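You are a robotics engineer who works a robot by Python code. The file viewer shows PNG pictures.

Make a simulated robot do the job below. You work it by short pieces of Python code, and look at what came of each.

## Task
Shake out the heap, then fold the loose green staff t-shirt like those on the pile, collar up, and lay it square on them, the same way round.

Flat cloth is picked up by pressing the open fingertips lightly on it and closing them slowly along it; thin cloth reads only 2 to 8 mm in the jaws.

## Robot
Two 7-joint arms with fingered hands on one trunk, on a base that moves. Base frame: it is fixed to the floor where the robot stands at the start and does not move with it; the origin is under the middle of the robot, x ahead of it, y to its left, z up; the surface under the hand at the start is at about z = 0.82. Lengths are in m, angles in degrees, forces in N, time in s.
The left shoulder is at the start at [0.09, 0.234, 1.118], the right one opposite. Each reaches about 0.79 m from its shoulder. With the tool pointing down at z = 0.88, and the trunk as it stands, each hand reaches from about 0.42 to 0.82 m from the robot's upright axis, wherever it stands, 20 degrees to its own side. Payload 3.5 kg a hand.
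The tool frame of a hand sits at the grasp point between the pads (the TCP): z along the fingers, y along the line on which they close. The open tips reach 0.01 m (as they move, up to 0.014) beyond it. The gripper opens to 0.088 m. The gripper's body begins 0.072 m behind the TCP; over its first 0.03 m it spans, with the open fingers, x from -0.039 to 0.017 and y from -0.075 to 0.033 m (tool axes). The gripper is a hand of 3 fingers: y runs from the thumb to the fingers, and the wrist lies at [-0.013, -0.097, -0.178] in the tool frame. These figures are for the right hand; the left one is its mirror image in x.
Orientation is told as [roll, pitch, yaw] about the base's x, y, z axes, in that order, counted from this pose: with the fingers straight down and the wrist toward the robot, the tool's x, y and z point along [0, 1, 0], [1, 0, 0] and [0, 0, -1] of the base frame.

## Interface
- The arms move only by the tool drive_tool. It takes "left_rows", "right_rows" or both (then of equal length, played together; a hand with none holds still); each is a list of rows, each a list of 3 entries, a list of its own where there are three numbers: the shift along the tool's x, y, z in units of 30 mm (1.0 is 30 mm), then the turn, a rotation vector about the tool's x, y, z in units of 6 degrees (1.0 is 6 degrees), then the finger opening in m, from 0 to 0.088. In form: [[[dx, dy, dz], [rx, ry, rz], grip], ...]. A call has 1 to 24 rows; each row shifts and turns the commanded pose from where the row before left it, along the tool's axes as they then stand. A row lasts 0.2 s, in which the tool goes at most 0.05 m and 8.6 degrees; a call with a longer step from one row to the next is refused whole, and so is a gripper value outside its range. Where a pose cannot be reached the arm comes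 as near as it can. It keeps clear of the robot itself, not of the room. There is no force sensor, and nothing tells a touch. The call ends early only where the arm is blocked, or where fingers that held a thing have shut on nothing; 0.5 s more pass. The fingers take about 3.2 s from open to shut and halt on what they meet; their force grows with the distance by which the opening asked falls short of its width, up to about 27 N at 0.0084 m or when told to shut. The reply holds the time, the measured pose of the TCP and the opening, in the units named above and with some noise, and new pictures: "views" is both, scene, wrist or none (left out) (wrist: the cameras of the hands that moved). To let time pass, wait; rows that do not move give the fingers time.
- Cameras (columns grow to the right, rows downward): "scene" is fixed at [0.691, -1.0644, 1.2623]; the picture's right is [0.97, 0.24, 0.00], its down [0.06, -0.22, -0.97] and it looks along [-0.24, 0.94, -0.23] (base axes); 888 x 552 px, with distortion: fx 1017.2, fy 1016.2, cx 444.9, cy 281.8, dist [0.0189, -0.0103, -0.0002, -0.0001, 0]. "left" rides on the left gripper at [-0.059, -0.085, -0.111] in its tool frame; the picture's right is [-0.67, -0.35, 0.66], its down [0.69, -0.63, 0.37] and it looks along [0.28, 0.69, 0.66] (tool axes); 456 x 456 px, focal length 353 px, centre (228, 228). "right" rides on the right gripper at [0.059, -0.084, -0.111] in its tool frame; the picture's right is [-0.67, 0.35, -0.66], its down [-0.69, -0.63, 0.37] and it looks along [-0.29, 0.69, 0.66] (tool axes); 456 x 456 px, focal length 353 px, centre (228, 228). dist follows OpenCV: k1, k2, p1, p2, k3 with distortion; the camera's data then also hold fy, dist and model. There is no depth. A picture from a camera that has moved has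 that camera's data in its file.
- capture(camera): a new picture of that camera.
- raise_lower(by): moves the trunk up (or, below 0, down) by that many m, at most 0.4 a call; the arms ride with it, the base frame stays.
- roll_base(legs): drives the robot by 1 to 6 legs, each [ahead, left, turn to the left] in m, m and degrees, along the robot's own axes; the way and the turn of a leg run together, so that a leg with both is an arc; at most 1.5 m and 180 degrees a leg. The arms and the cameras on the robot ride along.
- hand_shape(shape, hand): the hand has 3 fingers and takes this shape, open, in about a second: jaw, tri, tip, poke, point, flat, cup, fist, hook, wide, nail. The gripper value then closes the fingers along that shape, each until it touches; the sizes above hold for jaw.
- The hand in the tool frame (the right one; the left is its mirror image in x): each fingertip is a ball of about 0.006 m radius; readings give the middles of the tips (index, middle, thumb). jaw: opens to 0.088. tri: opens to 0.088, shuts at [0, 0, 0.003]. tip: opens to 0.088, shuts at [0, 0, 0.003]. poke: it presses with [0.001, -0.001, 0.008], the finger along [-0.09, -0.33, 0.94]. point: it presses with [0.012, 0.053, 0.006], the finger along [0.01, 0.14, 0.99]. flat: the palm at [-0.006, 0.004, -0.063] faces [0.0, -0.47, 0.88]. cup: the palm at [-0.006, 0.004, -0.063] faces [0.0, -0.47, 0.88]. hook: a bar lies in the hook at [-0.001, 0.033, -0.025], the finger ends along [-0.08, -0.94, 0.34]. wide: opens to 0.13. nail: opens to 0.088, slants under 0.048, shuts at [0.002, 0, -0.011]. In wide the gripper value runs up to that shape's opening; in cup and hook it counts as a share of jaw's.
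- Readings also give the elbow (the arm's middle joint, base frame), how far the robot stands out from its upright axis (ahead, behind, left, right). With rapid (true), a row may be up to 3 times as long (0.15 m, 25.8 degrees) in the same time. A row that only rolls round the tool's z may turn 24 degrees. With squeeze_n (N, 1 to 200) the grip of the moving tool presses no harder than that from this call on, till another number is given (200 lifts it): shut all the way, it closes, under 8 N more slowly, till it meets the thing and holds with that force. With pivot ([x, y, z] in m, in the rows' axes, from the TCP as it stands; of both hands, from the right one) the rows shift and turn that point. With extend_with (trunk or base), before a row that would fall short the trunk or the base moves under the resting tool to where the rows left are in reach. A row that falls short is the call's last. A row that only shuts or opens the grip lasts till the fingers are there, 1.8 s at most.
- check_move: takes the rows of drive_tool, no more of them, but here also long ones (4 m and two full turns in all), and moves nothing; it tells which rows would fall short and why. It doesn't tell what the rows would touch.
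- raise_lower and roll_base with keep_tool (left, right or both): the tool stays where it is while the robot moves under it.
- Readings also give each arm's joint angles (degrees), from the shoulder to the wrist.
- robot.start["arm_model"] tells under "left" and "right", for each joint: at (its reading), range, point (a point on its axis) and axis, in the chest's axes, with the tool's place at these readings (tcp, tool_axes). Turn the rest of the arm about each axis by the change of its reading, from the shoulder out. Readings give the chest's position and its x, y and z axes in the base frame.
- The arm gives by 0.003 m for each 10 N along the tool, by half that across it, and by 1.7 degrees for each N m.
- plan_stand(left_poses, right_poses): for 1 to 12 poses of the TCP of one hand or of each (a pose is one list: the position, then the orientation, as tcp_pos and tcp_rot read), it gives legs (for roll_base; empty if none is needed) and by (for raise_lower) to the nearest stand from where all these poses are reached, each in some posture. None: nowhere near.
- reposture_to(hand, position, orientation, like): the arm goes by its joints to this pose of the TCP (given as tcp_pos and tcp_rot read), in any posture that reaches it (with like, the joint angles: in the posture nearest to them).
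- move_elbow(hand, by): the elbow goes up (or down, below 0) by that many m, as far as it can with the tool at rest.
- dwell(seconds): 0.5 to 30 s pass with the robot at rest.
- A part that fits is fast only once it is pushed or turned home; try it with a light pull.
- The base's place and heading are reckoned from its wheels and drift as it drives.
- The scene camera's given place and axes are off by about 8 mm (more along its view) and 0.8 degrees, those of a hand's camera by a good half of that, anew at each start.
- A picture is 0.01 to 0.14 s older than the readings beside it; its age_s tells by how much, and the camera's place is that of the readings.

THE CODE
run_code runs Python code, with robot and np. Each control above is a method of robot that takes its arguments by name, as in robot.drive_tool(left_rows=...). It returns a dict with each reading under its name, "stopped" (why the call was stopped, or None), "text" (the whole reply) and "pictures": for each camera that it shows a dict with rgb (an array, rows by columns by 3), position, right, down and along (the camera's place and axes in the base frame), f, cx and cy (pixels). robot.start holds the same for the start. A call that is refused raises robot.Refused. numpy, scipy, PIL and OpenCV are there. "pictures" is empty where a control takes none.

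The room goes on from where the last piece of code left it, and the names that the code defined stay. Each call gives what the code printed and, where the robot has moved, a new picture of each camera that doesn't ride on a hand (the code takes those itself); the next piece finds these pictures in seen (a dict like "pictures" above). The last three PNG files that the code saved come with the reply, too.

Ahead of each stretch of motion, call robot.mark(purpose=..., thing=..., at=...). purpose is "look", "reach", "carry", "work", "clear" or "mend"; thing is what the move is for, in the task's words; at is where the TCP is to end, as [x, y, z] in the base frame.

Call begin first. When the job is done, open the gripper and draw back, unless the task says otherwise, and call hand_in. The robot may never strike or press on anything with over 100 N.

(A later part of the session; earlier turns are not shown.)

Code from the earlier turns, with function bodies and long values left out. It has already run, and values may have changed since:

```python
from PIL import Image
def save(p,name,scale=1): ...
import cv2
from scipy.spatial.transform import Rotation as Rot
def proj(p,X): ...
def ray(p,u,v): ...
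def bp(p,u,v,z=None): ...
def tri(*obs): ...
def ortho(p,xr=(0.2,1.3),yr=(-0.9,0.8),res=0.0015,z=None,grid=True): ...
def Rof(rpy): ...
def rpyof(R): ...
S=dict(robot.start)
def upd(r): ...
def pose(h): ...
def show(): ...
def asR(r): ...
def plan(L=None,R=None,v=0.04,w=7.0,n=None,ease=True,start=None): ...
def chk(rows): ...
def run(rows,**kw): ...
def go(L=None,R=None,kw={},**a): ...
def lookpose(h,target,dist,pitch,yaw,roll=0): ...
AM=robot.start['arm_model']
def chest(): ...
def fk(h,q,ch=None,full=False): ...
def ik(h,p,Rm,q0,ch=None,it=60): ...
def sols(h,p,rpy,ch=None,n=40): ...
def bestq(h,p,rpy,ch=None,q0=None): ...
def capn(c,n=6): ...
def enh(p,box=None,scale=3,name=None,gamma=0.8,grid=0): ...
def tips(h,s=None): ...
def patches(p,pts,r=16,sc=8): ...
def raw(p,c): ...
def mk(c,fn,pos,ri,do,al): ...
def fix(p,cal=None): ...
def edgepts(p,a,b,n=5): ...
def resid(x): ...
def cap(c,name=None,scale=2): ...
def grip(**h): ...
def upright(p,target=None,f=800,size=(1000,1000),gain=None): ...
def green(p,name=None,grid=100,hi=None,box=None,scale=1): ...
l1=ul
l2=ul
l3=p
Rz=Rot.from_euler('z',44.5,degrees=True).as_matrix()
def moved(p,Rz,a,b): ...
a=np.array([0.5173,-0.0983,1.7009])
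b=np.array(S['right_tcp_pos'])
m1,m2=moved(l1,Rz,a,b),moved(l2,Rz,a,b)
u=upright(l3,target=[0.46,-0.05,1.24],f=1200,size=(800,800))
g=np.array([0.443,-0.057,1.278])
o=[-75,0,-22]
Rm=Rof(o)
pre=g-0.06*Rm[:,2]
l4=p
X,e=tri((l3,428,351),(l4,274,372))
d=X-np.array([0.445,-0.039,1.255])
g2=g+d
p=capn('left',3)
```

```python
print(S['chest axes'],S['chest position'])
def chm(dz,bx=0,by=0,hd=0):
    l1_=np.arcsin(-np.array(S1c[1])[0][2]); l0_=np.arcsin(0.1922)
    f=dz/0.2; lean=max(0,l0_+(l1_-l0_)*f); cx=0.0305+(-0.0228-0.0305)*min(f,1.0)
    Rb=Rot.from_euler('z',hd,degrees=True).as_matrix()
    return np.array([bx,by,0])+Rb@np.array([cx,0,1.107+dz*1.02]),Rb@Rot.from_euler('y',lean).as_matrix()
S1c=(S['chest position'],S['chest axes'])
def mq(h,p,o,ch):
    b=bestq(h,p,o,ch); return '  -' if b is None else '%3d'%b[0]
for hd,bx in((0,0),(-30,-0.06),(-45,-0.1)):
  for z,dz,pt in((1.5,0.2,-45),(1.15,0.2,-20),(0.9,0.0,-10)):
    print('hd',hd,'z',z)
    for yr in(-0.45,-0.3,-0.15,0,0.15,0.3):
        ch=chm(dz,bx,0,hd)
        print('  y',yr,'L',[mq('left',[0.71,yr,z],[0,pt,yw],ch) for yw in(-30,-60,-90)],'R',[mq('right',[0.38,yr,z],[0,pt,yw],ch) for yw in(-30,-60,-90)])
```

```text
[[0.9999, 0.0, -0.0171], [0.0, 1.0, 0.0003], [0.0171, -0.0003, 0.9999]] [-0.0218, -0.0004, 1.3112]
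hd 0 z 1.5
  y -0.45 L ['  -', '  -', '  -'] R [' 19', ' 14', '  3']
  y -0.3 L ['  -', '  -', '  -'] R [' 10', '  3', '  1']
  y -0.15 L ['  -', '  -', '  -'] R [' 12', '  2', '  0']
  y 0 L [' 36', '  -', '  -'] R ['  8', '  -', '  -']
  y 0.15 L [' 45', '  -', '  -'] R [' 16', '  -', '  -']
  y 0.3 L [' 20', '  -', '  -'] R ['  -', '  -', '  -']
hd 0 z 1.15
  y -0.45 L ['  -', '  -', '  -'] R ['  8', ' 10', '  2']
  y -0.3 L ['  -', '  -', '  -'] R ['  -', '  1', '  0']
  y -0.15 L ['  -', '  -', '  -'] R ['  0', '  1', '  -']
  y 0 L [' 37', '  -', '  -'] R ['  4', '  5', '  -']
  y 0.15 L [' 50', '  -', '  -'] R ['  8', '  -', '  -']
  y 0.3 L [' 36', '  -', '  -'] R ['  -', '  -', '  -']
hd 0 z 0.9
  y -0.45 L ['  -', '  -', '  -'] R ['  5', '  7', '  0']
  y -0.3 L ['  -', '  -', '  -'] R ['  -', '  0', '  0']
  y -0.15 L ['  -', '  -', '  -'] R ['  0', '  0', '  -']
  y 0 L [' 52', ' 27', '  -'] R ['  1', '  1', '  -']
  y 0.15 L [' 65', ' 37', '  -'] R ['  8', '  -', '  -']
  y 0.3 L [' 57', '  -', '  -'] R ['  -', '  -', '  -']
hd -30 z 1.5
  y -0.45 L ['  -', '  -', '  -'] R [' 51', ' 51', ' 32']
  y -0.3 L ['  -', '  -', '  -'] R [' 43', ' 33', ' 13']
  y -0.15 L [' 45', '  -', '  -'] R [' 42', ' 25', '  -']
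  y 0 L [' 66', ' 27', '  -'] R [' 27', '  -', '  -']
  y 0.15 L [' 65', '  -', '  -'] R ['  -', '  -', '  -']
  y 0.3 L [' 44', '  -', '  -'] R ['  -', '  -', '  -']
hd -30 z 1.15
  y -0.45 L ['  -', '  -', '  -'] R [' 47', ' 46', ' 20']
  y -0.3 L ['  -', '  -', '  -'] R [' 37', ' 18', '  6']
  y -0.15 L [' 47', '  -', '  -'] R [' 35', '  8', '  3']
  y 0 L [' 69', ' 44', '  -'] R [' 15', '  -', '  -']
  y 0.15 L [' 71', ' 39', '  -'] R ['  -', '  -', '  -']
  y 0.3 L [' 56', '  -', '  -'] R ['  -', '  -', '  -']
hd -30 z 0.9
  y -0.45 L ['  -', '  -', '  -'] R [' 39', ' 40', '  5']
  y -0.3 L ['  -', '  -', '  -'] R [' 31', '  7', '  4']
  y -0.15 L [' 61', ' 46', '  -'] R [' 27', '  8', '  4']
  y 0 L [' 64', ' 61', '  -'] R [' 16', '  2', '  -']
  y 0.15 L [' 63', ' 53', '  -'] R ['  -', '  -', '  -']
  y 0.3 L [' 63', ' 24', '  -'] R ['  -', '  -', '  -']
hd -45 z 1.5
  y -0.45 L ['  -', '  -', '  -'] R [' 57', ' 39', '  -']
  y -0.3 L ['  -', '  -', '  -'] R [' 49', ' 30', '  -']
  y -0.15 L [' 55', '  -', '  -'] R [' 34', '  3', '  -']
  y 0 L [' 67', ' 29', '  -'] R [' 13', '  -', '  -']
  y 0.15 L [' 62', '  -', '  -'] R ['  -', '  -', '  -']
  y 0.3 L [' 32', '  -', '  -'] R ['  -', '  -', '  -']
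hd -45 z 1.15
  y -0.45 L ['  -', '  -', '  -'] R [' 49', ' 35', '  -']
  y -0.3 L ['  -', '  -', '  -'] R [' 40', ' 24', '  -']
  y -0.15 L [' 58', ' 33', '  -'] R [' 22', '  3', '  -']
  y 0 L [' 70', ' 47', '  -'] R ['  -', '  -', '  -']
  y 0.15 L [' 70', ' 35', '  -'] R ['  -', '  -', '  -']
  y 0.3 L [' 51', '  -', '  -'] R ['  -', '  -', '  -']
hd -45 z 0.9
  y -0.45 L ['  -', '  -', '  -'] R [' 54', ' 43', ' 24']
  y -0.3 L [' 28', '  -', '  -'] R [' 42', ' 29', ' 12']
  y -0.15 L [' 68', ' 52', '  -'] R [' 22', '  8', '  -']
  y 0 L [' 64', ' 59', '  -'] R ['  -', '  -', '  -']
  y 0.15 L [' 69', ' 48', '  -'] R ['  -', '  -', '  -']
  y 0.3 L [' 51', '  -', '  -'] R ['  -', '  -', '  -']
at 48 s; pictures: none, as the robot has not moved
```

```python
for o in([0,-55,0],[0,-40,0],[0,-40,-15],[20,-45,0],[0,-25,-15]): print('R',o,bestq('right',[0.43,-0.08,1.53],o))
for o in([0,-55,-30],[0,-45,-30],[-15,-50,-30],[0,-55,-45]): print('L',o,bestq('left',[0.66,0.14,1.53],o))
Rw=[([0.455,-0.11,1.58],[50,-42,30],0),([0.44,-0.095,1.555],[30,-43,15],0),([0.43,-0.08,1.53],[10,-42,-5],0)]
Lw=[([0.52,0.05,1.33],[-55,-15,-25],0),([0.61,0.12,1.43],[-28,-35,-28],0),([0.66,0.14,1.53],[-5,-50,-30],0)]
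for a,b in zip(Rw,Lw): print(np.linalg.norm(np.array(a[0])-b[0]))
rows=plan(Lw,Rw,v=0.035,w=6.5); r=chk(rows)
```

```text
R [0, -55, 0] (19, array([ 119.,   61.,  -63.,  125.,   81., -117.,  125.]), array([ 0.235, -0.377,  1.511]))
R [0, -40, 0] (29, array([ 124.,   61.,  -65.,  115.,   98., -113.,  117.]), array([ 0.222, -0.37 ,  1.531]))
R [0, -40, -15] (32, array([ 132.,   53.,  -73.,  109.,  110., -132.,  137.]), array([ 0.221, -0.326,  1.557]))
R [20, -45, 0] (22, array([  97.,   60.,  -35.,  122.,   83., -105.,  111.]), array([ 0.265, -0.402,  1.434]))
R [0, -25, -15] (35, array([ 135.,   53.,  -75.,   98.,  122., -127.,  127.]), array([ 0.213, -0.319,  1.567]))
L [0, -55, -30] (70, array([ 87.,  50., -36.,  72.,  79., -43.,  24.]), array([0.298, 0.375, 1.38 ]))
L [0, -45, -30] (62, array([103.,  55., -61.,  64., 101., -43.,  19.]), array([0.279, 0.371, 1.448]))
L [-15, -50, -30] (55, array([ 89.,  44., -25.,  57., 105., -56.,   5.]), array([0.311, 0.347, 1.381]))
L [0, -55, -45] (55, array([ 85.,  38., -12.,  57., 101., -60.,  -8.]), array([0.32 , 0.331, 1.357]))
0.30385029208476994
0.3012474066278414
0.318276609256791
16 rows: every row is in reach
left fingertips at the last pose, as now bent (base frame): [[0.658, 0.134, 1.528], [0.668, 0.145, 1.527], [0.66, 0.142, 1.523]]
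right fingertips at the last pose, as now bent (base frame): [[0.432, -0.074, 1.529], [0.433, -0.089, 1.527], [0.423, -0.08, 1.52]]
at 48 s; pictures: scene
```

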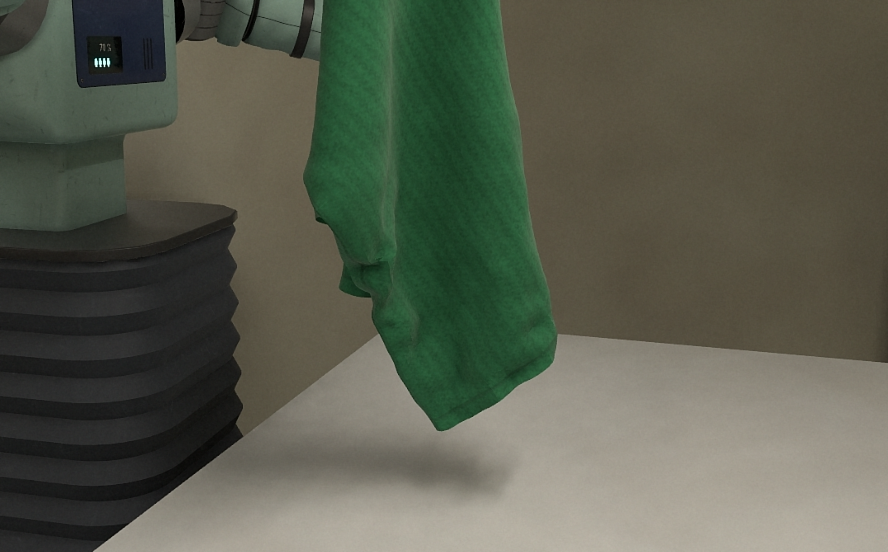

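```python
Rw=[([0.455,-0.11,1.59],[50,-42,30],0),([0.445,-0.095,1.575],[30,-43,15],0),([0.44,-0.08,1.56],[10,-40,-5],0)]
Lw=[([0.52,0.05,1.34],[-55,-15,-25],0),([0.615,0.12,1.45],[-28,-35,-28],0),([0.67,0.14,1.56],[-5,-50,-30],0)]
robot.mark(purpose="work",thing="the loose green t-shirt (spread it by the shoulders)",at=[0.67,0.14,1.56])
run(plan(Lw,Rw,v=0.035,w=6.5)); show()
p=capn('left',2); q=capn('right',2)
Image.fromarray(np.hstack([np.array(enh(p,None,1.6,gamma=0.7)),np.array(enh(q,None,1.6,gamma=0.7))])).save('l.png')
```

```text
left [0.6701, 0.1388, 1.5594] [-4.9, -50.0, -30.1] w 0.0 q [95.7, 45.4, -33.9, 55.7, 95.8, -52.5, 11.2] el [0.305, 0.341, 1.415]
right [0.4398, -0.0797, 1.5595] [9.4, -39.9, -4.2] w 0.0 q [119.3, 59.7, -55.4, 110.2, 96.6, -112.6, 114.8] el [0.234, -0.371, 1.517]
t 52.4 stopped None base [0.0018, -0.0036, 0.2] chest [-0.0223, 0.0003, 1.3114] [-0.386, 0.068]
at 54 s; pictures: scene, l.png
```

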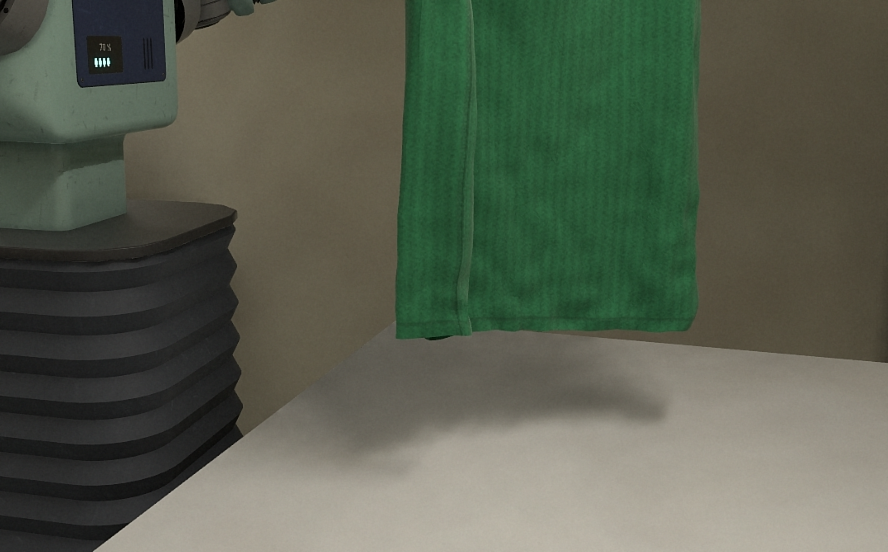

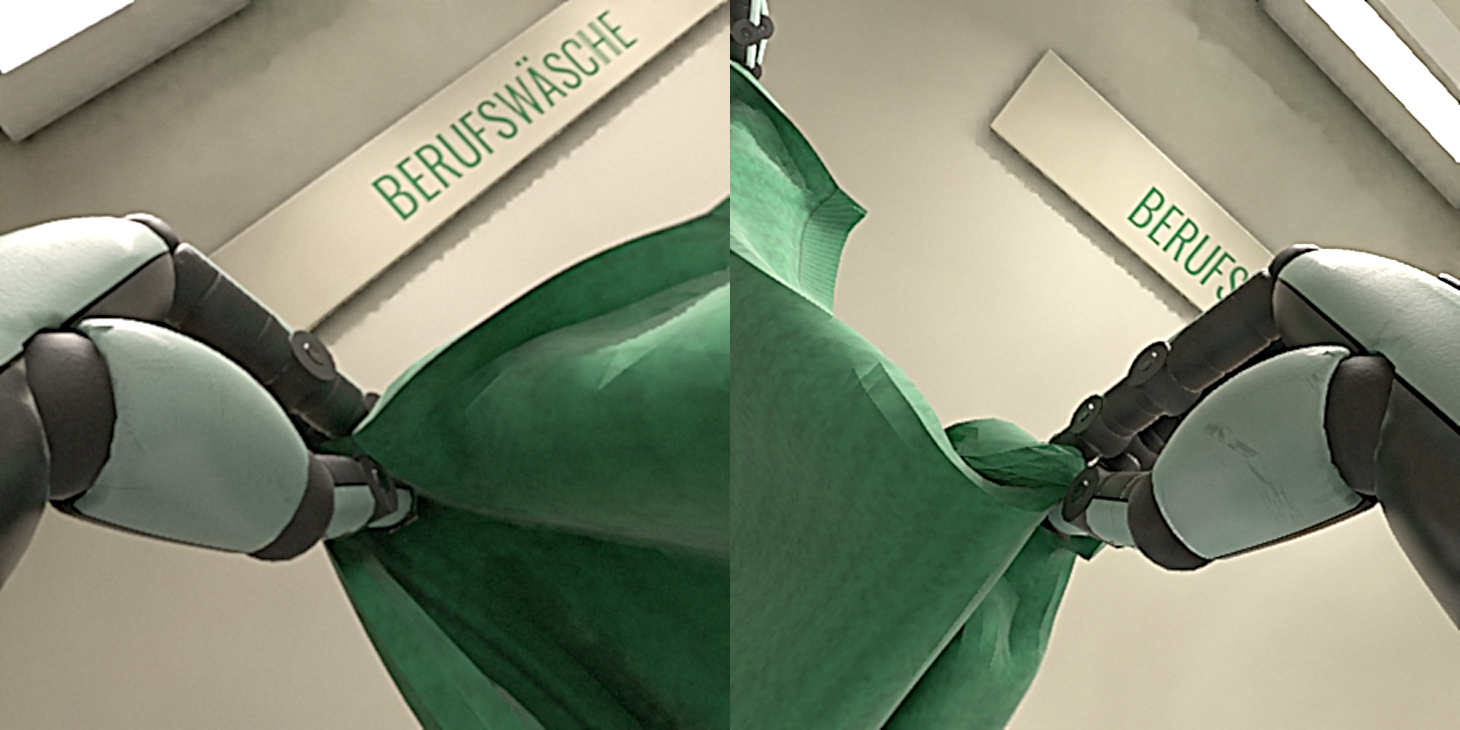

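```python
import time
def ikm(h,p,Rm,q0,ch=None,it=80):
    rg=np.array(AM[h]['range']); q=np.array(q0,float); mid=rg.mean(1); hw=(rg[:,1]-rg[:,0])/2
    for k in range(it):
        pp,Ro,pts,axs=fk(h,q,ch,True)
        e=np.r_[p-pp,0.2*cv2.Rodrigues(Rm@Ro.T)[0].ravel()]
        J=np.array([np.r_[np.cross(a,pp-c),0.2*a] for a,c in zip(axs,pts)]).T
        Ji=J.T@np.linalg.inv(J@J.T+1e-4*np.eye(6)); m=hw-np.abs(q-mid)
        gq=-np.sign(q-mid)*np.exp(-(m-m.min())/8)*(4 if k<it-10 else 0)
        dq=np.degrees(Ji@e)+(np.eye(7)-Ji@J)@gq
        dq*=min(1,15/max(1e-9,np.abs(dq).max())); q=np.clip(q+dq,rg[:,0],rg[:,1])
    return q,np.linalg.norm(e),(hw-np.abs(q-mid)).min()
t0=time.time()
q0=S['right_joint angles']
for hd,bx in((0,0),(-30,-0.06)):
 for z,dz in((1.45,0.2),(0.9,0.0)):
  ch=chm(dz,bx,0,hd)
  for y in(-0.3,-0.15,0.0):
    out=[]
    for ph,th in((0,0),(0,-30),(40,0),(40,-30),(75,0)):
        q,e,m=ikm('right',np.array([0.45,y,z]),Rof([ph,th,0]),q0 if z>1 else [79,66,-81,111,63,-72,99],ch,40); best=None
        for yw in range(-15,-106,-15):
            q,e,m=ikm('right',np.array([0.45,y,z]),Rof([ph,th,yw]),q,ch,25)
            if e>0.003 or m<4: break
            best=yw
        out.append(best)
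    print(hd,z,y,out)
print(time.time()-t0)
```

```text
0 1.45 -0.3 [-75, -75, -60, -60, -45]
0 1.45 -0.15 [-60, -60, -45, -30, -30]
0 1.45 0.0 [-45, -45, -30, -30, -15]
0 0.9 -0.3 [-45, None, -30, -30, -45]
0 0.9 -0.15 [-30, None, None, None, -90]
0 0.9 0.0 [-15, -30, -60, -75, -75]
-30 1.45 -0.3 [-30, -75, -90, -105, -105]
-30 1.45 -0.15 [-30, -60, -75, -90, -90]
-30 1.45 0.0 [None, -30, -75, -75, -60]
-30 0.9 -0.3 [-90, -90, -105, -105, -105]
-30 0.9 -0.15 [-90, -60, -75, -75, -75]
-30 0.9 0.0 [-45, -30, -60, -45, -60]
6.219660758972168
at 54 s; pictures: none, as the robot has not moved
```

```python
for o in([10,-35,-45],[10,-35,-60],[30,-30,-45],[0,-45,-55]):
    print(o,ikm('right',np.array([0.46,-0.16,1.56]),Rof(o),q0))
    rows=plan([([0.67,0.085,1.56],[-5,-50,-35],0)],[([0.46,-0.16,1.56],o,0)],w=6); r=robot.check_move(**rows); print(r['text'].split('\n')[0])
```

```text
[10, -35, -45] (array([ 145.921,   54.066,  -96.617,   94.708,  119.805, -131.872,  145.129]), np.float64(2.3551386880256624e-16), np.float64(24.079135341511687))
every row is in reach
[10, -35, -60] (array([ 154.559,   42.409, -114.048,   83.974,  132.899, -134.67 ,  153.184]), np.float64(1.2412670766236366e-16), np.float64(15.440907144957123))
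every row is in reach
[30, -30, -45] (array([ 137.163,   65.504,  -83.385,  105.368,  107.585, -118.808,  147.17 ]), np.float64(2.3551386880256624e-16), np.float64(24.830025948090594))
every row is in reach
[0, -45, -55] (array([ 155.014,   38.569, -117.551,   85.767,  130.299, -138.56 ,  151.143]), np.float64(7.850462293418876e-17), np.float64(14.986151847547518))
every row is in reach
at 55 s; pictures: scene
```

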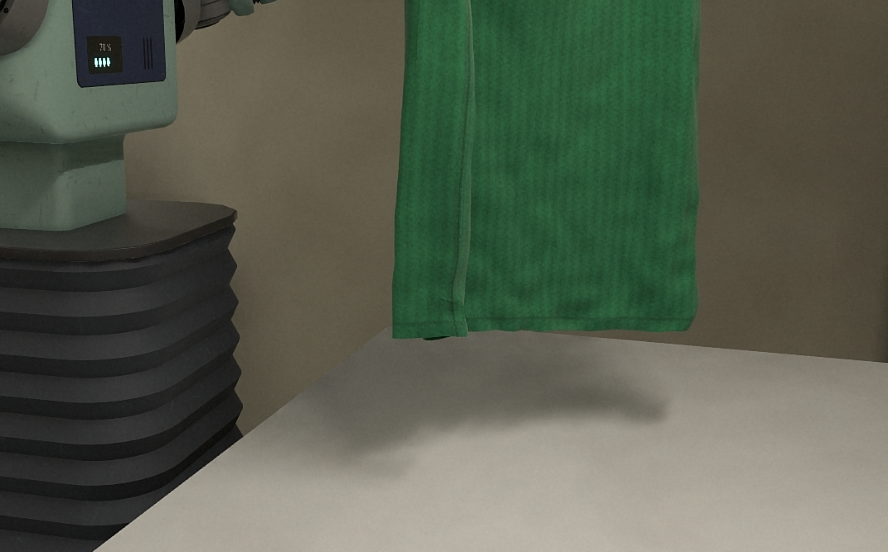

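```python
robot.mark(purpose="work",thing="the loose green t-shirt (shake it out)",at=[0.665,0.09,1.57])
go([([0.665,0.09,1.57],[-5,-50,-35],0)],[([0.46,-0.16,1.57],[10,-35,-45],0)],w=6.5); show()
save(cap('scene'),'s1.png',1)
d=np.array([0.03,-0.025,-0.085]); rows={}
for h in('left','right'):
    Rm=pose(h)[1]; t=(Rm.T@d/0.03); z=[0,0,0]
    rows[h+'_rows']=[[list(map(float,t*s)),z,0.0] for s in(1,0,-1,1,0,-1,1,0,-1,0)]
r=run(rows,rapid=True); show(); save(cap('scene'),'s2.png',1)
upd(robot.dwell(seconds=1.5))
```

```text
left [0.6651, 0.0901, 1.5701] [-5.1, -49.8, -34.7] w 0.0 q [99.8, 40.3, -35.2, 50.5, 99.6, -52.6, 7.7] el [0.311, 0.311, 1.43]
right [0.4589, -0.16, 1.5706] [10.3, -35.2, -45.4] w 0.0 q [142.9, 54.0, -90.4, 93.4, 121.8, -139.3, 147.8] el [0.186, -0.319, 1.588]
t 57.2 stopped None base [0.0018, -0.0036, 0.2] chest [-0.0225, 0.0003, 1.3122] [-0.386, 0.068]
left [0.6705, 0.0884, 1.5667] [-5.3, -49.5, -34.6] w 0.0 q [99.7, 40.0, -34.8, 50.1, 99.5, -52.8, 7.3] el [0.311, 0.31, 1.429]
right [0.4653, -0.1615, 1.5678] [9.9, -34.7, -45.2] w 0.0 q [143.2, 53.8, -91.2, 92.9, 121.4, -138.0, 146.8] el [0.185, -0.318, 1.589]
t 60.8 stopped None base [0.0018, -0.0036, 0.2] chest [-0.0192, -0.0011, 1.3121] [-0.386, 0.068]
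at 63 s; pictures: scene, s1.png, s2.png
```

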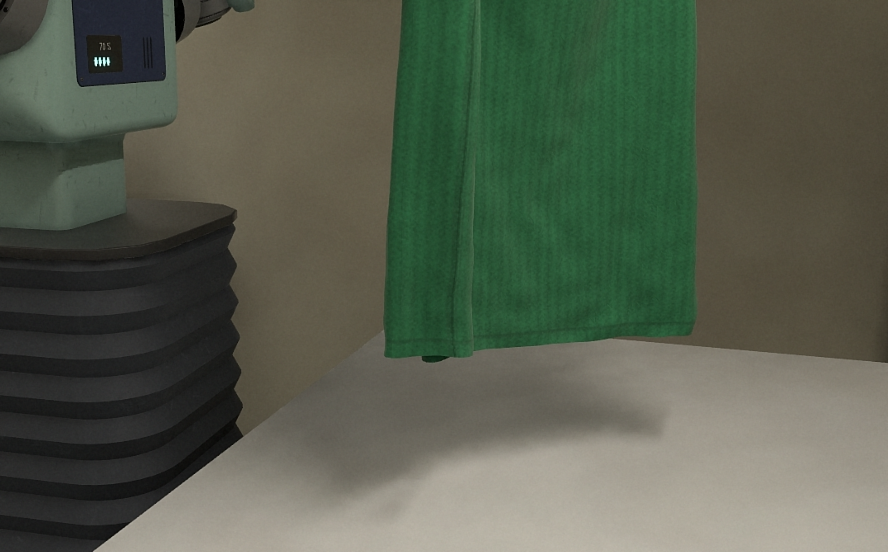

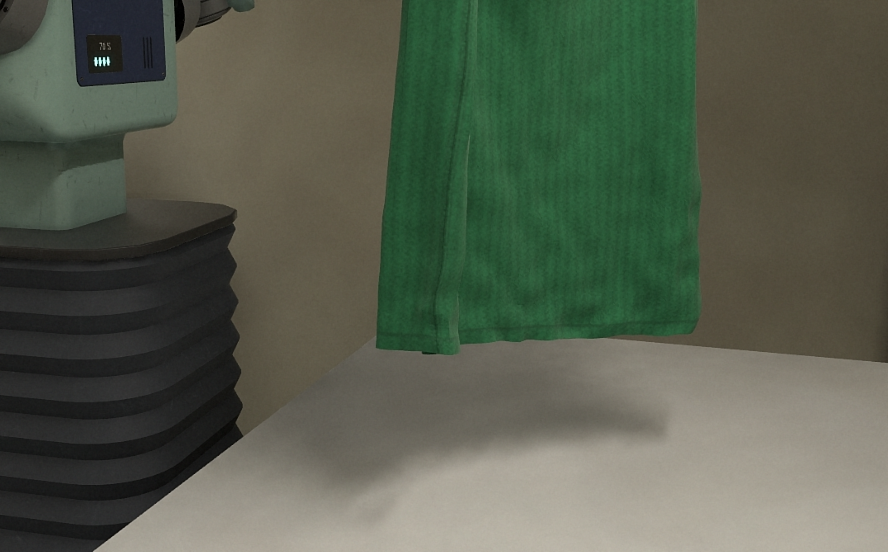

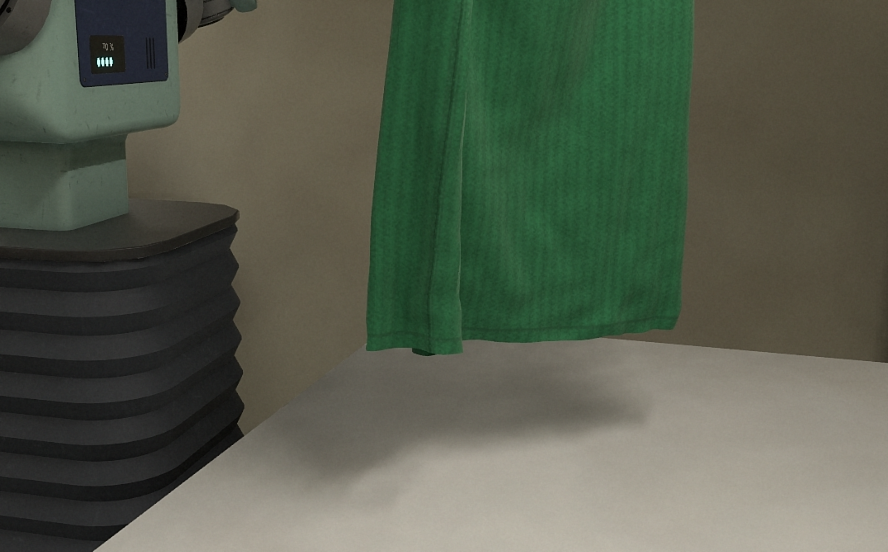

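```python
qn=[79,66,-81,111,63,-72,99]
for o in([-45,0,90],[-60,0,100],[-75,0,110],[-60,0,120],[-45,-20,110],[-30,-30,110]):
    for p in([0.5,-0.05,1.24],[0.40,-0.17,1.3]):
        q,e,m=ikm('right',np.array(p),Rof(o),[87,86,-84,97,138,-78,-13]); print(o,p,np.round(q),round(e,4),round(m))
for o in([-5,-50,-65],[-5,-50,-80],[-5,-35,-70]):
    q,e,m=ikm('left',np.array([0.54,0.0,1.585]),Rof(o),S['left_joint angles']); print(o,np.round(q),round(e,4),round(m))
for z,dz,pt in((1.42,0.2,-50),(1.1,0.0,-35),(0.85,0.0,-25)):
  for y in(-0.2,0,0.2,0.35):
    ch=chm(dz)
    a=ikm('right',np.array([0.40,y,z]),Rof([0,pt,80]),[87,86,-84,97,138,-78,-13],ch); b=ikm('left',np.array([0.73,y,z]),Rof([0,pt+10,-45]),[80,50,-40,60,100,-50,10],ch)
    print(z,y,'R',np.round(a[0]),round(a[1],3),round(a[2]),'L',np.round(b[0]),round(b[1],3),round(b[2]))
```

```text
[-45, 0, 90] [0.5, -0.05, 1.24] [ 88.  61. -74. 116.  77. -47.  -3.] 0.0 28
[-45, 0, 90] [0.4, -0.17, 1.3] [ 88.  95. -65. 136. 104. -43. -22.] 0.0 8
[-60, 0, 100] [0.5, -0.05, 1.24] [ 78.  63. -69. 120.  60. -35. -14.] 0.0 24
[-60, 0, 100] [0.4, -0.17, 1.3] [ 79. 101. -65. 140.  96. -23. -45.] 0.0 4
[-75, 0, 110] [0.5, -0.05, 1.24] [ 67.  65. -64. 120.  46. -17. -31.] 0.0 24
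[-75, 0, 110] [0.4, -0.17, 1.3] [  36.   99.  -29.  138.  134.  -11. -109.] 0.0 6
[-60, 0, 120] [0.5, -0.05, 1.24] [ 63.  58. -48. 109. 113. -43. -77.] 0.0 35
[-60, 0, 120] [0.4, -0.17, 1.3] [ 38.  82. -15. 126. 138. -53. -83.] 0.0 18
[-45, -20, 110] [0.5, -0.05, 1.24] [ 52.  46. -31. 104. 113. -58. -54.] 0.0 40
[-45, -20, 110] [0.4, -0.17, 1.3] [ 34.  69.  -6. 122. 136. -64. -53.] 0.0 22
[-30, -30, 110] [0.5, -0.05, 1.24] [ 49.  28. -11.  91. 124. -90. -41.] 0.0 40
[-30, -30, 110] [0.4, -0.17, 1.3] [ 38.  52.   0. 111. 146. -91. -33.] 0.0 18
[-5, -50, -65] [ 95.  28.  -9.  61. 112. -78.   6.] 0.0 51
[-5, -50, -80] [ 104.   19.   13.   34.  117. -101.   -7.] 0.0 32
[-5, -35, -70] [ 111.   24.   -5.   31.  116. -102.    2.] 0.0 29
1.42 -0.2 R [ 48.  45.  16. 103. 146. -96.   7.] 0.0 18 L [103.  -1. -53.  15. 100. -28. -10.] 0.098 13
1.42 0 R [ 67.  51. -27. 112. 119. -46.   2.] 0.0 32 L [105.  14. -33.   5. 116. -51. -35.] 0.016 3
1.42 0.2 R [114.  38. -83.  96.  97.   3.  18.] 0.0 48 L [ 99.  33. -31.   7. 129. -71. -41.] 0.017 5
1.42 0.35 R [112.   7. -71.  63. 111. -10.   1.] 0.0 30 L [ 94.  46. -33.  10. 140. -79. -44.] 0.051 8
1.1 -0.2 R [ 90. 108. -72. 119. 164. -58. -62.] 0.126 0 L [115.  -6. -53.   2. 104. -42. -11.] 0.047 0
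1.1 0 R [ 96.  74. -67. 129. 120. -21.  -5.] 0.0 15 L [ 99.  32. -51.  51. 101. -54.   5.] 0.0 49
1.1 0.2 R [107.  35. -70. 108.  70. -29.  49.] 0.0 36 L [ 83.  40. -13.  52. 101. -82.  -9.] 0.0 50
1.1 0.35 R [122.   9. -80.  75.  75. -18.  46.] 0.0 32 L [ 97.  49. -26.  13. 126. -89. -38.] 0.003 11
0.85 -0.2 R [ 16.  64. -14. 116. 131. -64. -44.] 0.0 28 L [ 94. -14. -63.   2. 105. -27. -24.] 0.078 0
0.85 0 R [ 70.  59. -79. 122.  73. -17.   5.] 0.0 22 L [ 84.  19. -59.  34. 101. -40. -16.] 0.0 32
0.85 0.2 R [ 82.  22. -81.  99.  47. -28.  43.] 0.0 45 L [ 70.  35. -32.  42. 104. -60. -32.] 0.0 40
0.85 0.35 R [ 95.  -6. -87.  61.  60. -17.  35.] 0.0 17 L [ 73.  42. -29.  21. 123. -72. -53.] 0.018 19
at 63 s; pictures: none, as the robot has not moved
```

```python
robot.mark(purpose="mend",thing="bunched shoulder of the loose green t-shirt (grip it anew)",at=[0.45,-0.14,1.36])
rows=plan([([0.62,0.06,1.58],[-5,-50,-50],0),([0.57,0.03,1.585],[-5,-50,-65],0)],[([0.44,-0.16,1.47],[0,-25,-15],0),([0.45,-0.14,1.36],[-10,-10,20],0)],w=7,v=0.035); r=robot.check_move(**rows); print(r['text'].split('\n')[0])
if 'every row' in r['text']:
    run(rows); grip(right=0.06); show(); save(cap('scene'),'s1.png',1)
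    rows=plan(None,[([0.40,-0.21,1.36],[-25,-10,55],0.06),([0.37,-0.26,1.31],[-40,-15,85],0.06)],w=8); r=robot.check_move(**rows); print(r['text'].split('\n')[0])
    if 'every row' in r['text']: run(rows); show()
    p=capn('right',3); green(p,'r.png',grid=40,scale=2)
```

```text
every row is in reach
left [0.5697, 0.0295, 1.5845] [-4.6, -49.7, -65.3] w 0.0 q [98.8, 35.1, -21.5, 50.2, 127.8, -73.9, -6.2] el [0.318, 0.292, 1.423]
right [0.4501, -0.1402, 1.36] [-10.1, -10.3, 20.0] w 0.059 q [102.3, 69.8, -62.8, 119.3, 105.7, -96.6, 82.9] el [0.231, -0.43, 1.4529]
t 69.0 stopped None base [0.0018, -0.0036, 0.2] chest [-0.0222, -0.0005, 1.3128] [-0.386, 0.068]
every row is in reach
left [0.5696, 0.0287, 1.5844] [-4.6, -49.7, -65.3] w 0.0 q [99.1, 35.0, -21.5, 49.5, 127.9, -74.1, -6.4] el [0.318, 0.29, 1.423]
right [0.3696, -0.2596, 1.3102] [-39.7, -14.8, 84.8] w 0.059 q [69.3, 120.4, -58.4, 134.5, 159.3, -30.7, -76.7] el [-0.002, -0.513, 1.442]
t 73.0 stopped None base [0.0018, -0.0036, 0.2] chest [-0.0232, -0.0012, 1.3117] [-0.386, 0.068]
at 74 s; pictures: scene, s1.png, r.png
```

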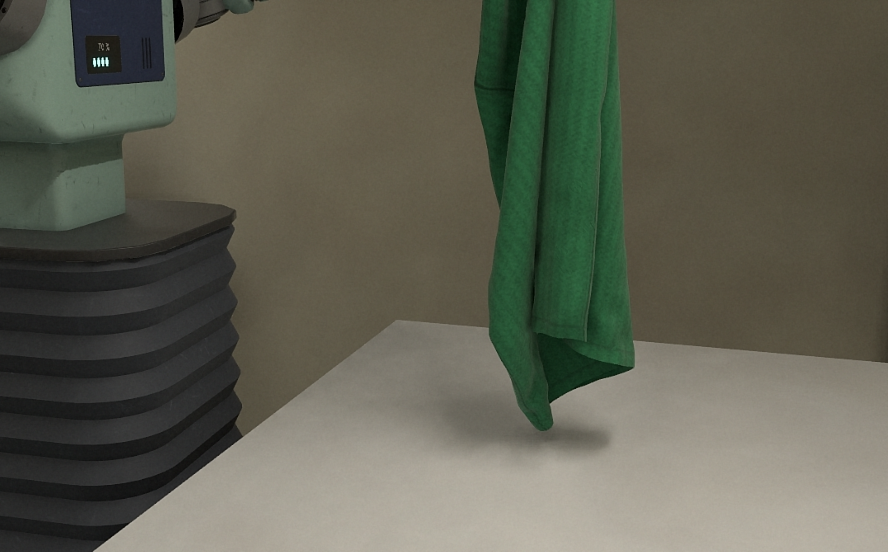

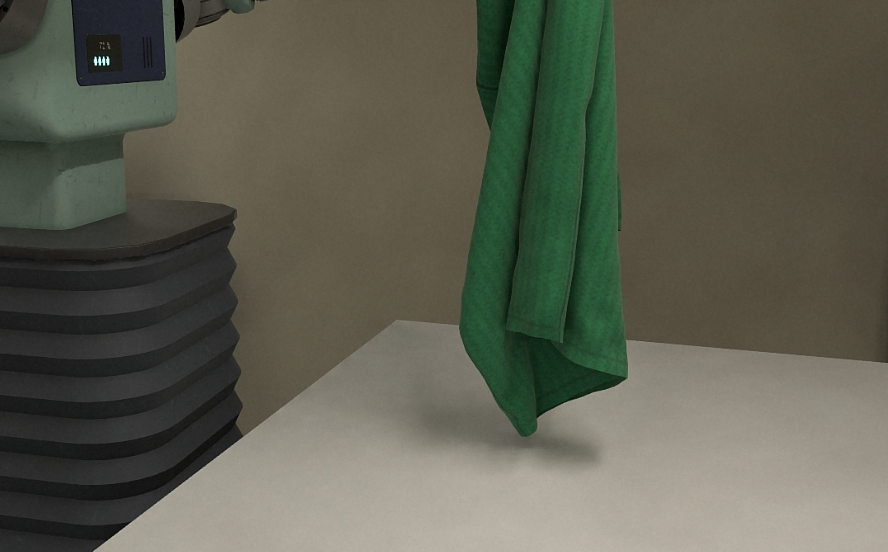

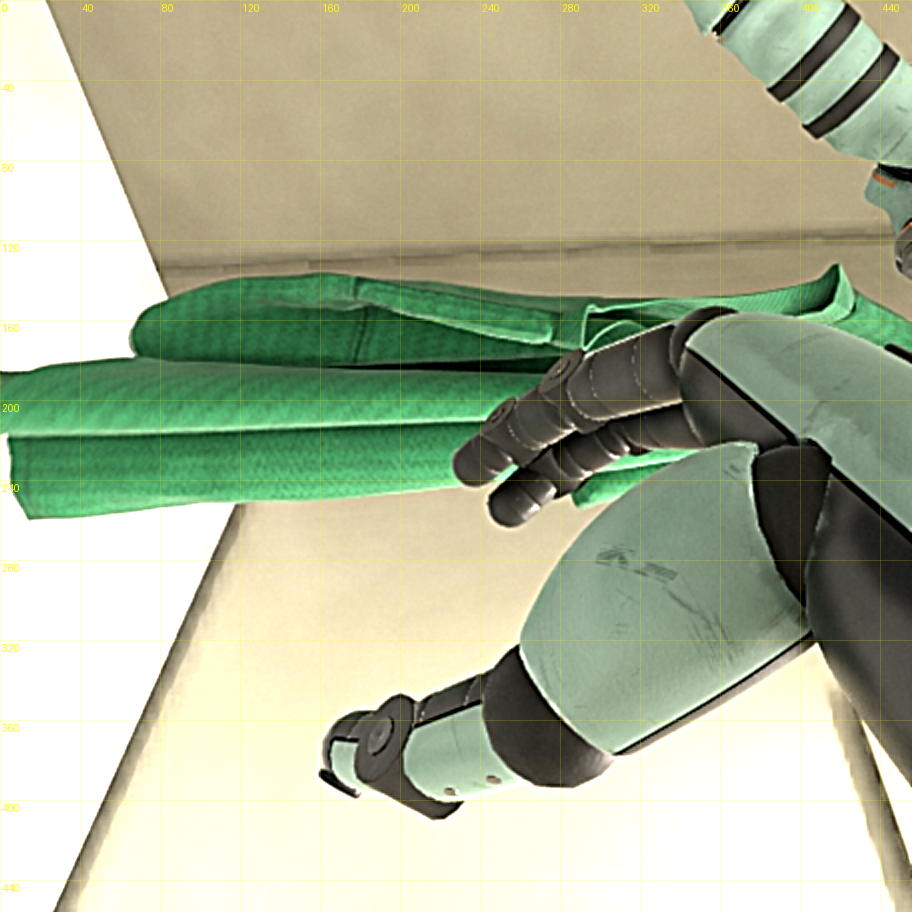

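```python
upd(robot.dwell(seconds=2))
a=cap('scene'); s=capn('scene',3); p=capn('right',4); r5=p; s5=s
green(s,'s.png',grid=20,box=(440,0,660,240),scale=4)
u=upright(p,target=[0.5,0,1.3],f=1200,size=(700,1100)); green(u,'r.png'); u5=u
print(np.abs(np.asarray(a['rgb'],float)-s['rgb'])[:450,440:660].max())
```

```text
89.33333333333333
at 76 s; pictures: scene, s.png, r.png
```

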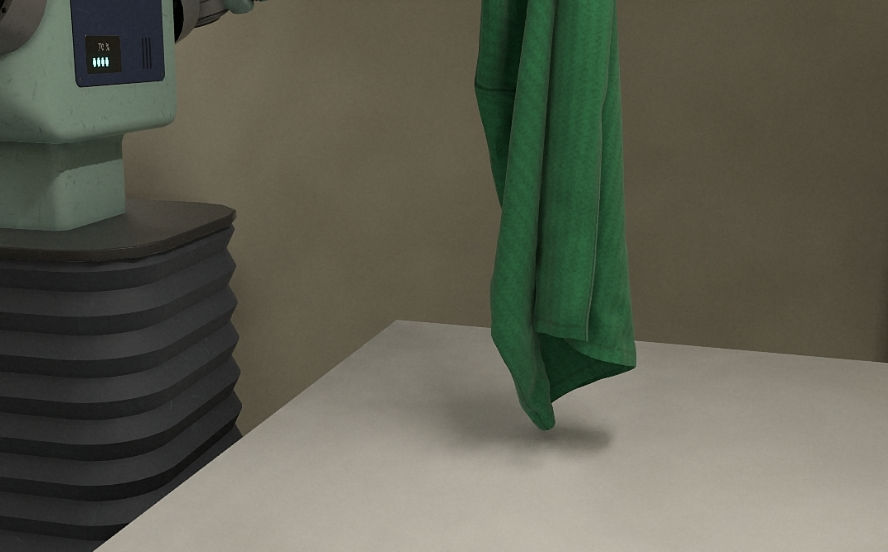

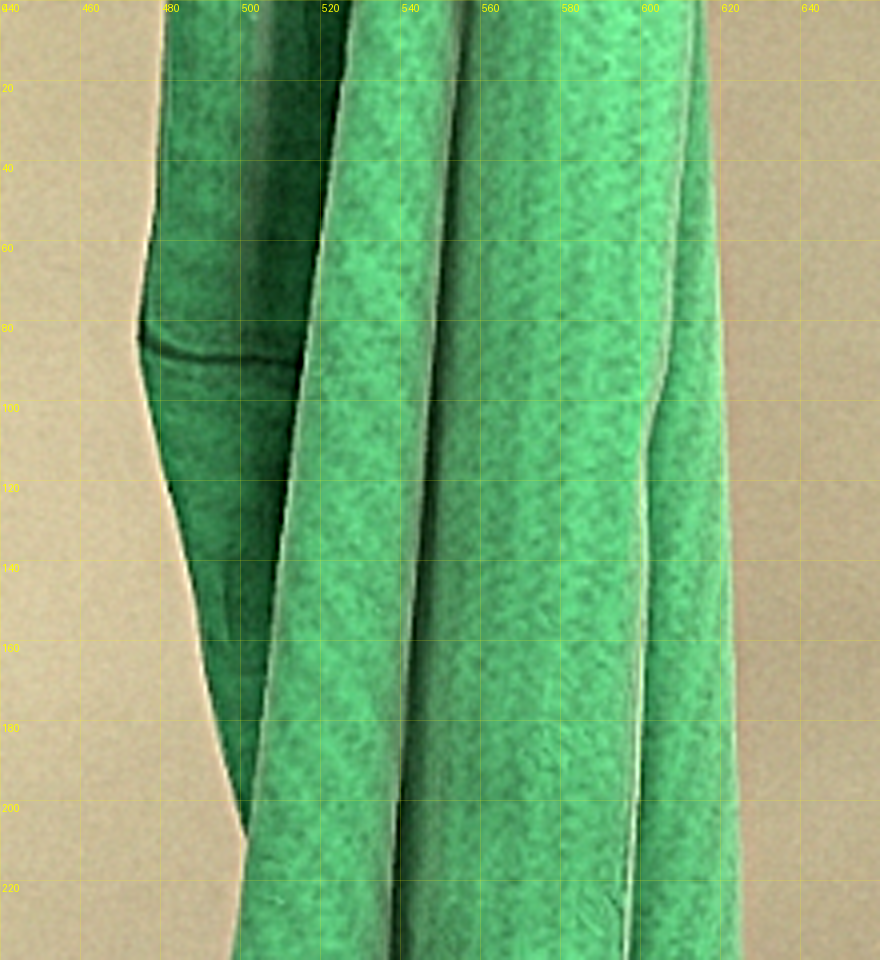

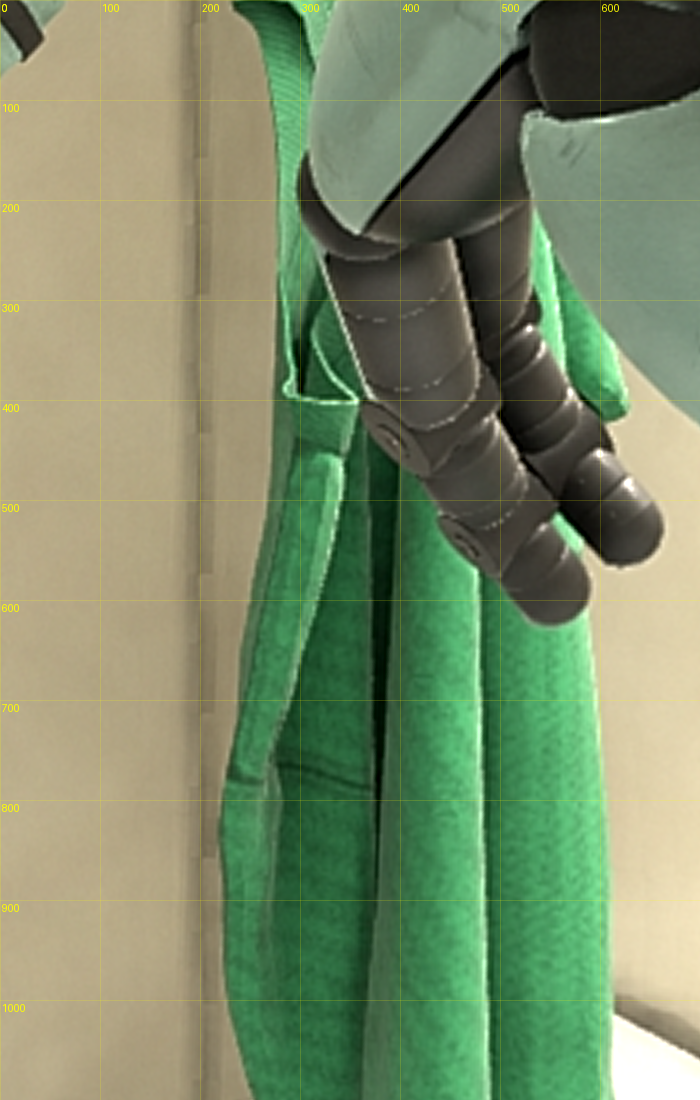

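```python
print(u5['position'])
print('sh',tri((s5,476,85),(u5,265,778)))
print('sh silhouette',tri((s5,474,84),(u5,228,777)))
print('+3cm',tri((s5,478.5,57),(u5,285,695)))
print('in',tri((s5,515,91),(u5,340,778)),tri((s5,495,89),(u5,285,764)))
for o in([-60,0,125],[-60,0,140],[-50,-15,130],[-65,0,150]):
    for p in([0.50,0.03,1.27],[0.46,-0.02,1.29]):
        q,e,m=ikm('right',np.array(p),Rof(o),S['right_joint angles']); print(o,p,np.round(q),round(e,4),round(m),Rof(o)[:,2],Rof(o)[:,1])
```

```text
[ 0.246 -0.342  1.333]
sh (array([0.475, 0.018, 1.217]), [0.0002113524006342011, 0.00021135240063411466])
sh silhouette (array([0.469, 0.033, 1.217]), [0.0009934065432606455, 0.0009934065432605937])
+3cm (array([0.479, 0.011, 1.247]), [0.0011273464027002841, 0.0011273464026998168])
in (array([0.515, 0.027, 1.21 ]), [0.0010112755527651321, 0.0010112755527651707]) (array([0.493, 0.033, 1.215]), [0.002102102723859689, 0.0021021027238598364])
[-60, 0, 125] [0.5, 0.03, 1.27] [ 69.  43. -46. 101. 109. -52. -70.] 0.0 43 [ 0.709  0.497 -0.5  ] [-0.574  0.819  0.   ]
[-60, 0, 125] [0.46, -0.02, 1.29] [ 70.  58. -49. 113. 116. -46. -71.] 0.0 31 [ 0.709  0.497 -0.5  ] [-0.574  0.819  0.   ]
[-60, 0, 140] [0.5, 0.03, 1.27] [ 60.  25. -22.  89. 121. -88. -79.] 0.0 43 [ 0.557  0.663 -0.5  ] [-0.766  0.643  0.   ]
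[-60, 0, 140] [0.46, -0.02, 1.29] [ 56.  33. -18. 101. 127. -90. -73.] 0.0 37 [ 0.557  0.663 -0.5  ] [-0.766  0.643  0.   ]
[-50, -15, 130] [0.5, 0.03, 1.27] [ 60.  25. -22.  88. 121. -84. -63.] 0.0 43 [ 0.48   0.62  -0.621] [-0.621  0.74   0.259]
[-50, -15, 130] [0.46, -0.02, 1.29] [ 55.  31. -16. 100. 125. -88. -55.] 0.0 39 [ 0.48   0.62  -0.621] [-0.621  0.74   0.259]
[-65, 0, 150] [0.5, 0.03, 1.27] [  59.   18.  -14.   81.  130. -101.  -88.] 0.0 34 [ 0.453  0.785 -0.423] [-0.866  0.5   -0.   ]
[-65, 0, 150] [0.46, -0.02, 1.29] [ 55.  29. -15.  94. 137. -99. -82.] 0.0 27 [ 0.453  0.785 -0.423] [-0.866  0.5   -0.   ]
at 76 s; pictures: none, as the robot has not moved
```

```python
g=np.array([0.492,0.024,1.241]); o=[-65,0,130]; Rm=Rof(o); pre=g-0.065*Rm[:,2]
robot.mark(purpose="mend",thing="shoulder of the loose green t-shirt (grip it anew)",at=g.tolist())
rows=plan(None,[(pre,o,0.045)],v=0.035); r=robot.check_move(**rows); print(r['text'].split('\n')[0])
if 'every row' in r['text']:
    run(rows); show()
    p=capn('right',4); r6=p; green(p,'r.png',grid=40,scale=2.2); print(proj(p,np.array([[0.475,0.018,1.217],[0.478,0.012,1.242],g])))
    s6=capn('scene',2); green(s6,'s.png',grid=20,box=(400,0,620,200),scale=4)
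```

```text
every row is in reach
left [0.57, 0.0297, 1.5845] [-4.6, -49.8, -65.3] w 0.0 q [99.2, 35.1, -21.6, 49.8, 127.8, -74.1, -6.1] el [0.317, 0.291, 1.423]
right [0.4478, -0.0136, 1.269] [-65.3, 0.2, 130.2] w 0.0443 q [72.8, 63.1, -59.2, 116.6, 125.0, -31.6, -92.1] el [0.255, -0.442, 1.33]
t 79.2 stopped None base [0.0018, -0.0036, 0.2] chest [-0.0216, -0.0003, 1.3108] [-0.386, 0.068]
[[112.326 276.45 ]
 [148.943 308.05 ]
 [141.896 322.749]]
at 79 s; pictures: scene, r.png, s.png
```

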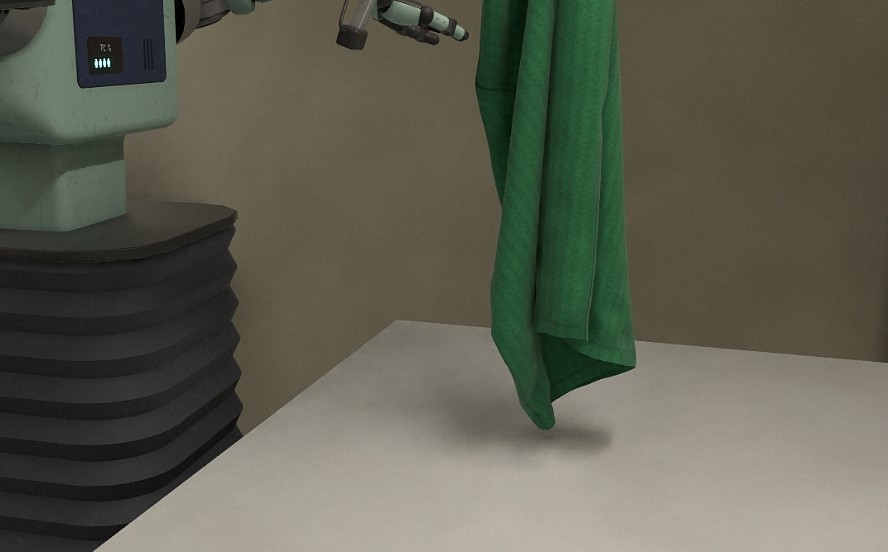

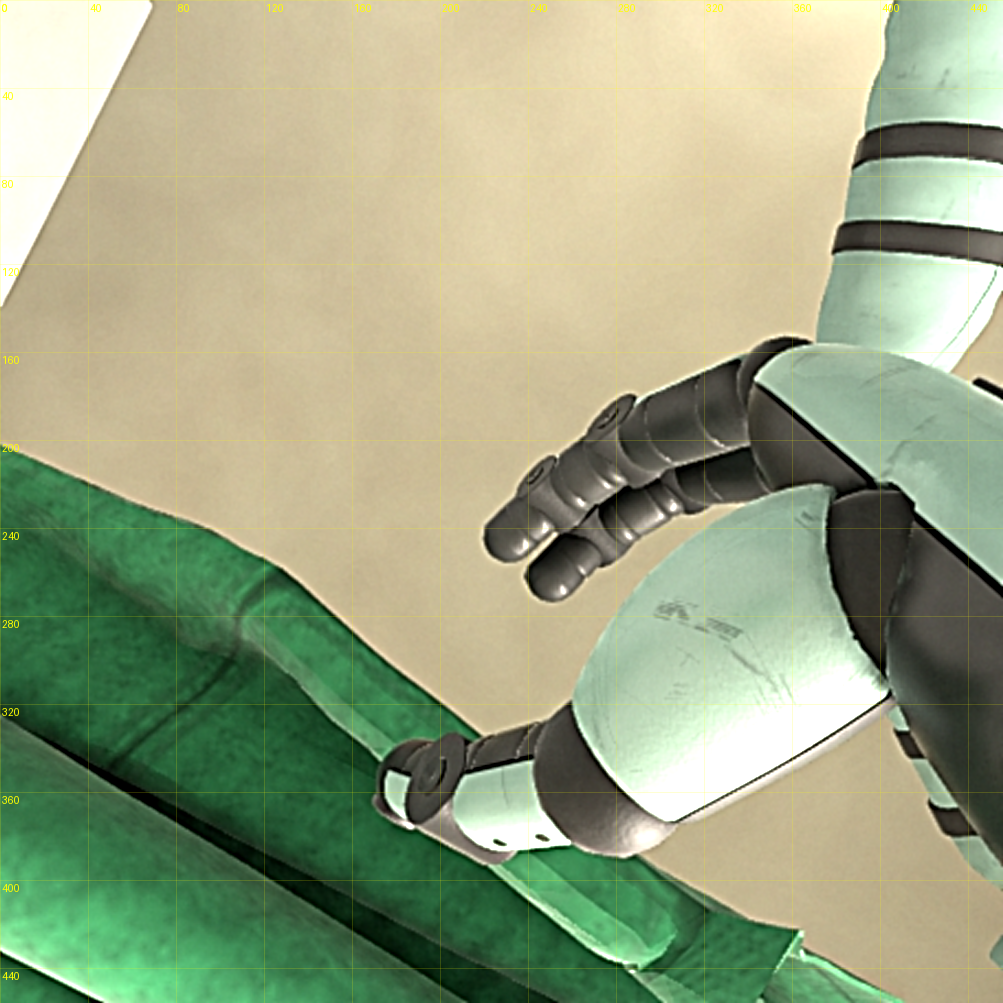

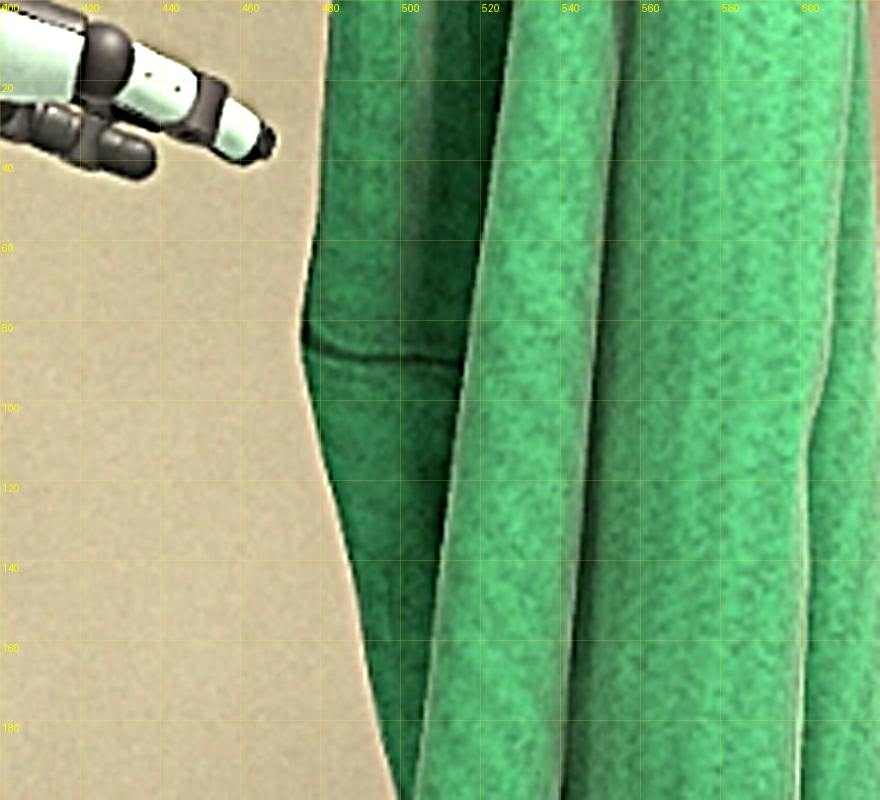

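```python
go(None,[([0.490,0.027,1.241],o,0.045)],v=0.03); grip(right=0.0); show()
p=capn('right',2); green(p,'r.png',grid=40,scale=2)
print(np.linalg.norm(pose('left')[0]-pose('right')[0]))
```

```text
left [0.5699, 0.0299, 1.5845] [-4.6, -49.8, -65.3] w 0.0 q [99.0, 35.1, -21.6, 50.0, 127.8, -74.0, -6.1] el [0.317, 0.291, 1.423]
right [0.4899, 0.027, 1.2411] [-64.8, -0.1, 129.8] w 0.0 q [73.7, 51.8, -62.2, 104.6, 122.5, -32.0, -94.8] el [0.289, -0.397, 1.308]
t 83.7 stopped None base [0.0018, -0.0036, 0.2] chest [-0.0216, -0.0002, 1.3115] [-0.386, 0.068]
0.3526073878976445
at 84 s; pictures: scene, r.png
```

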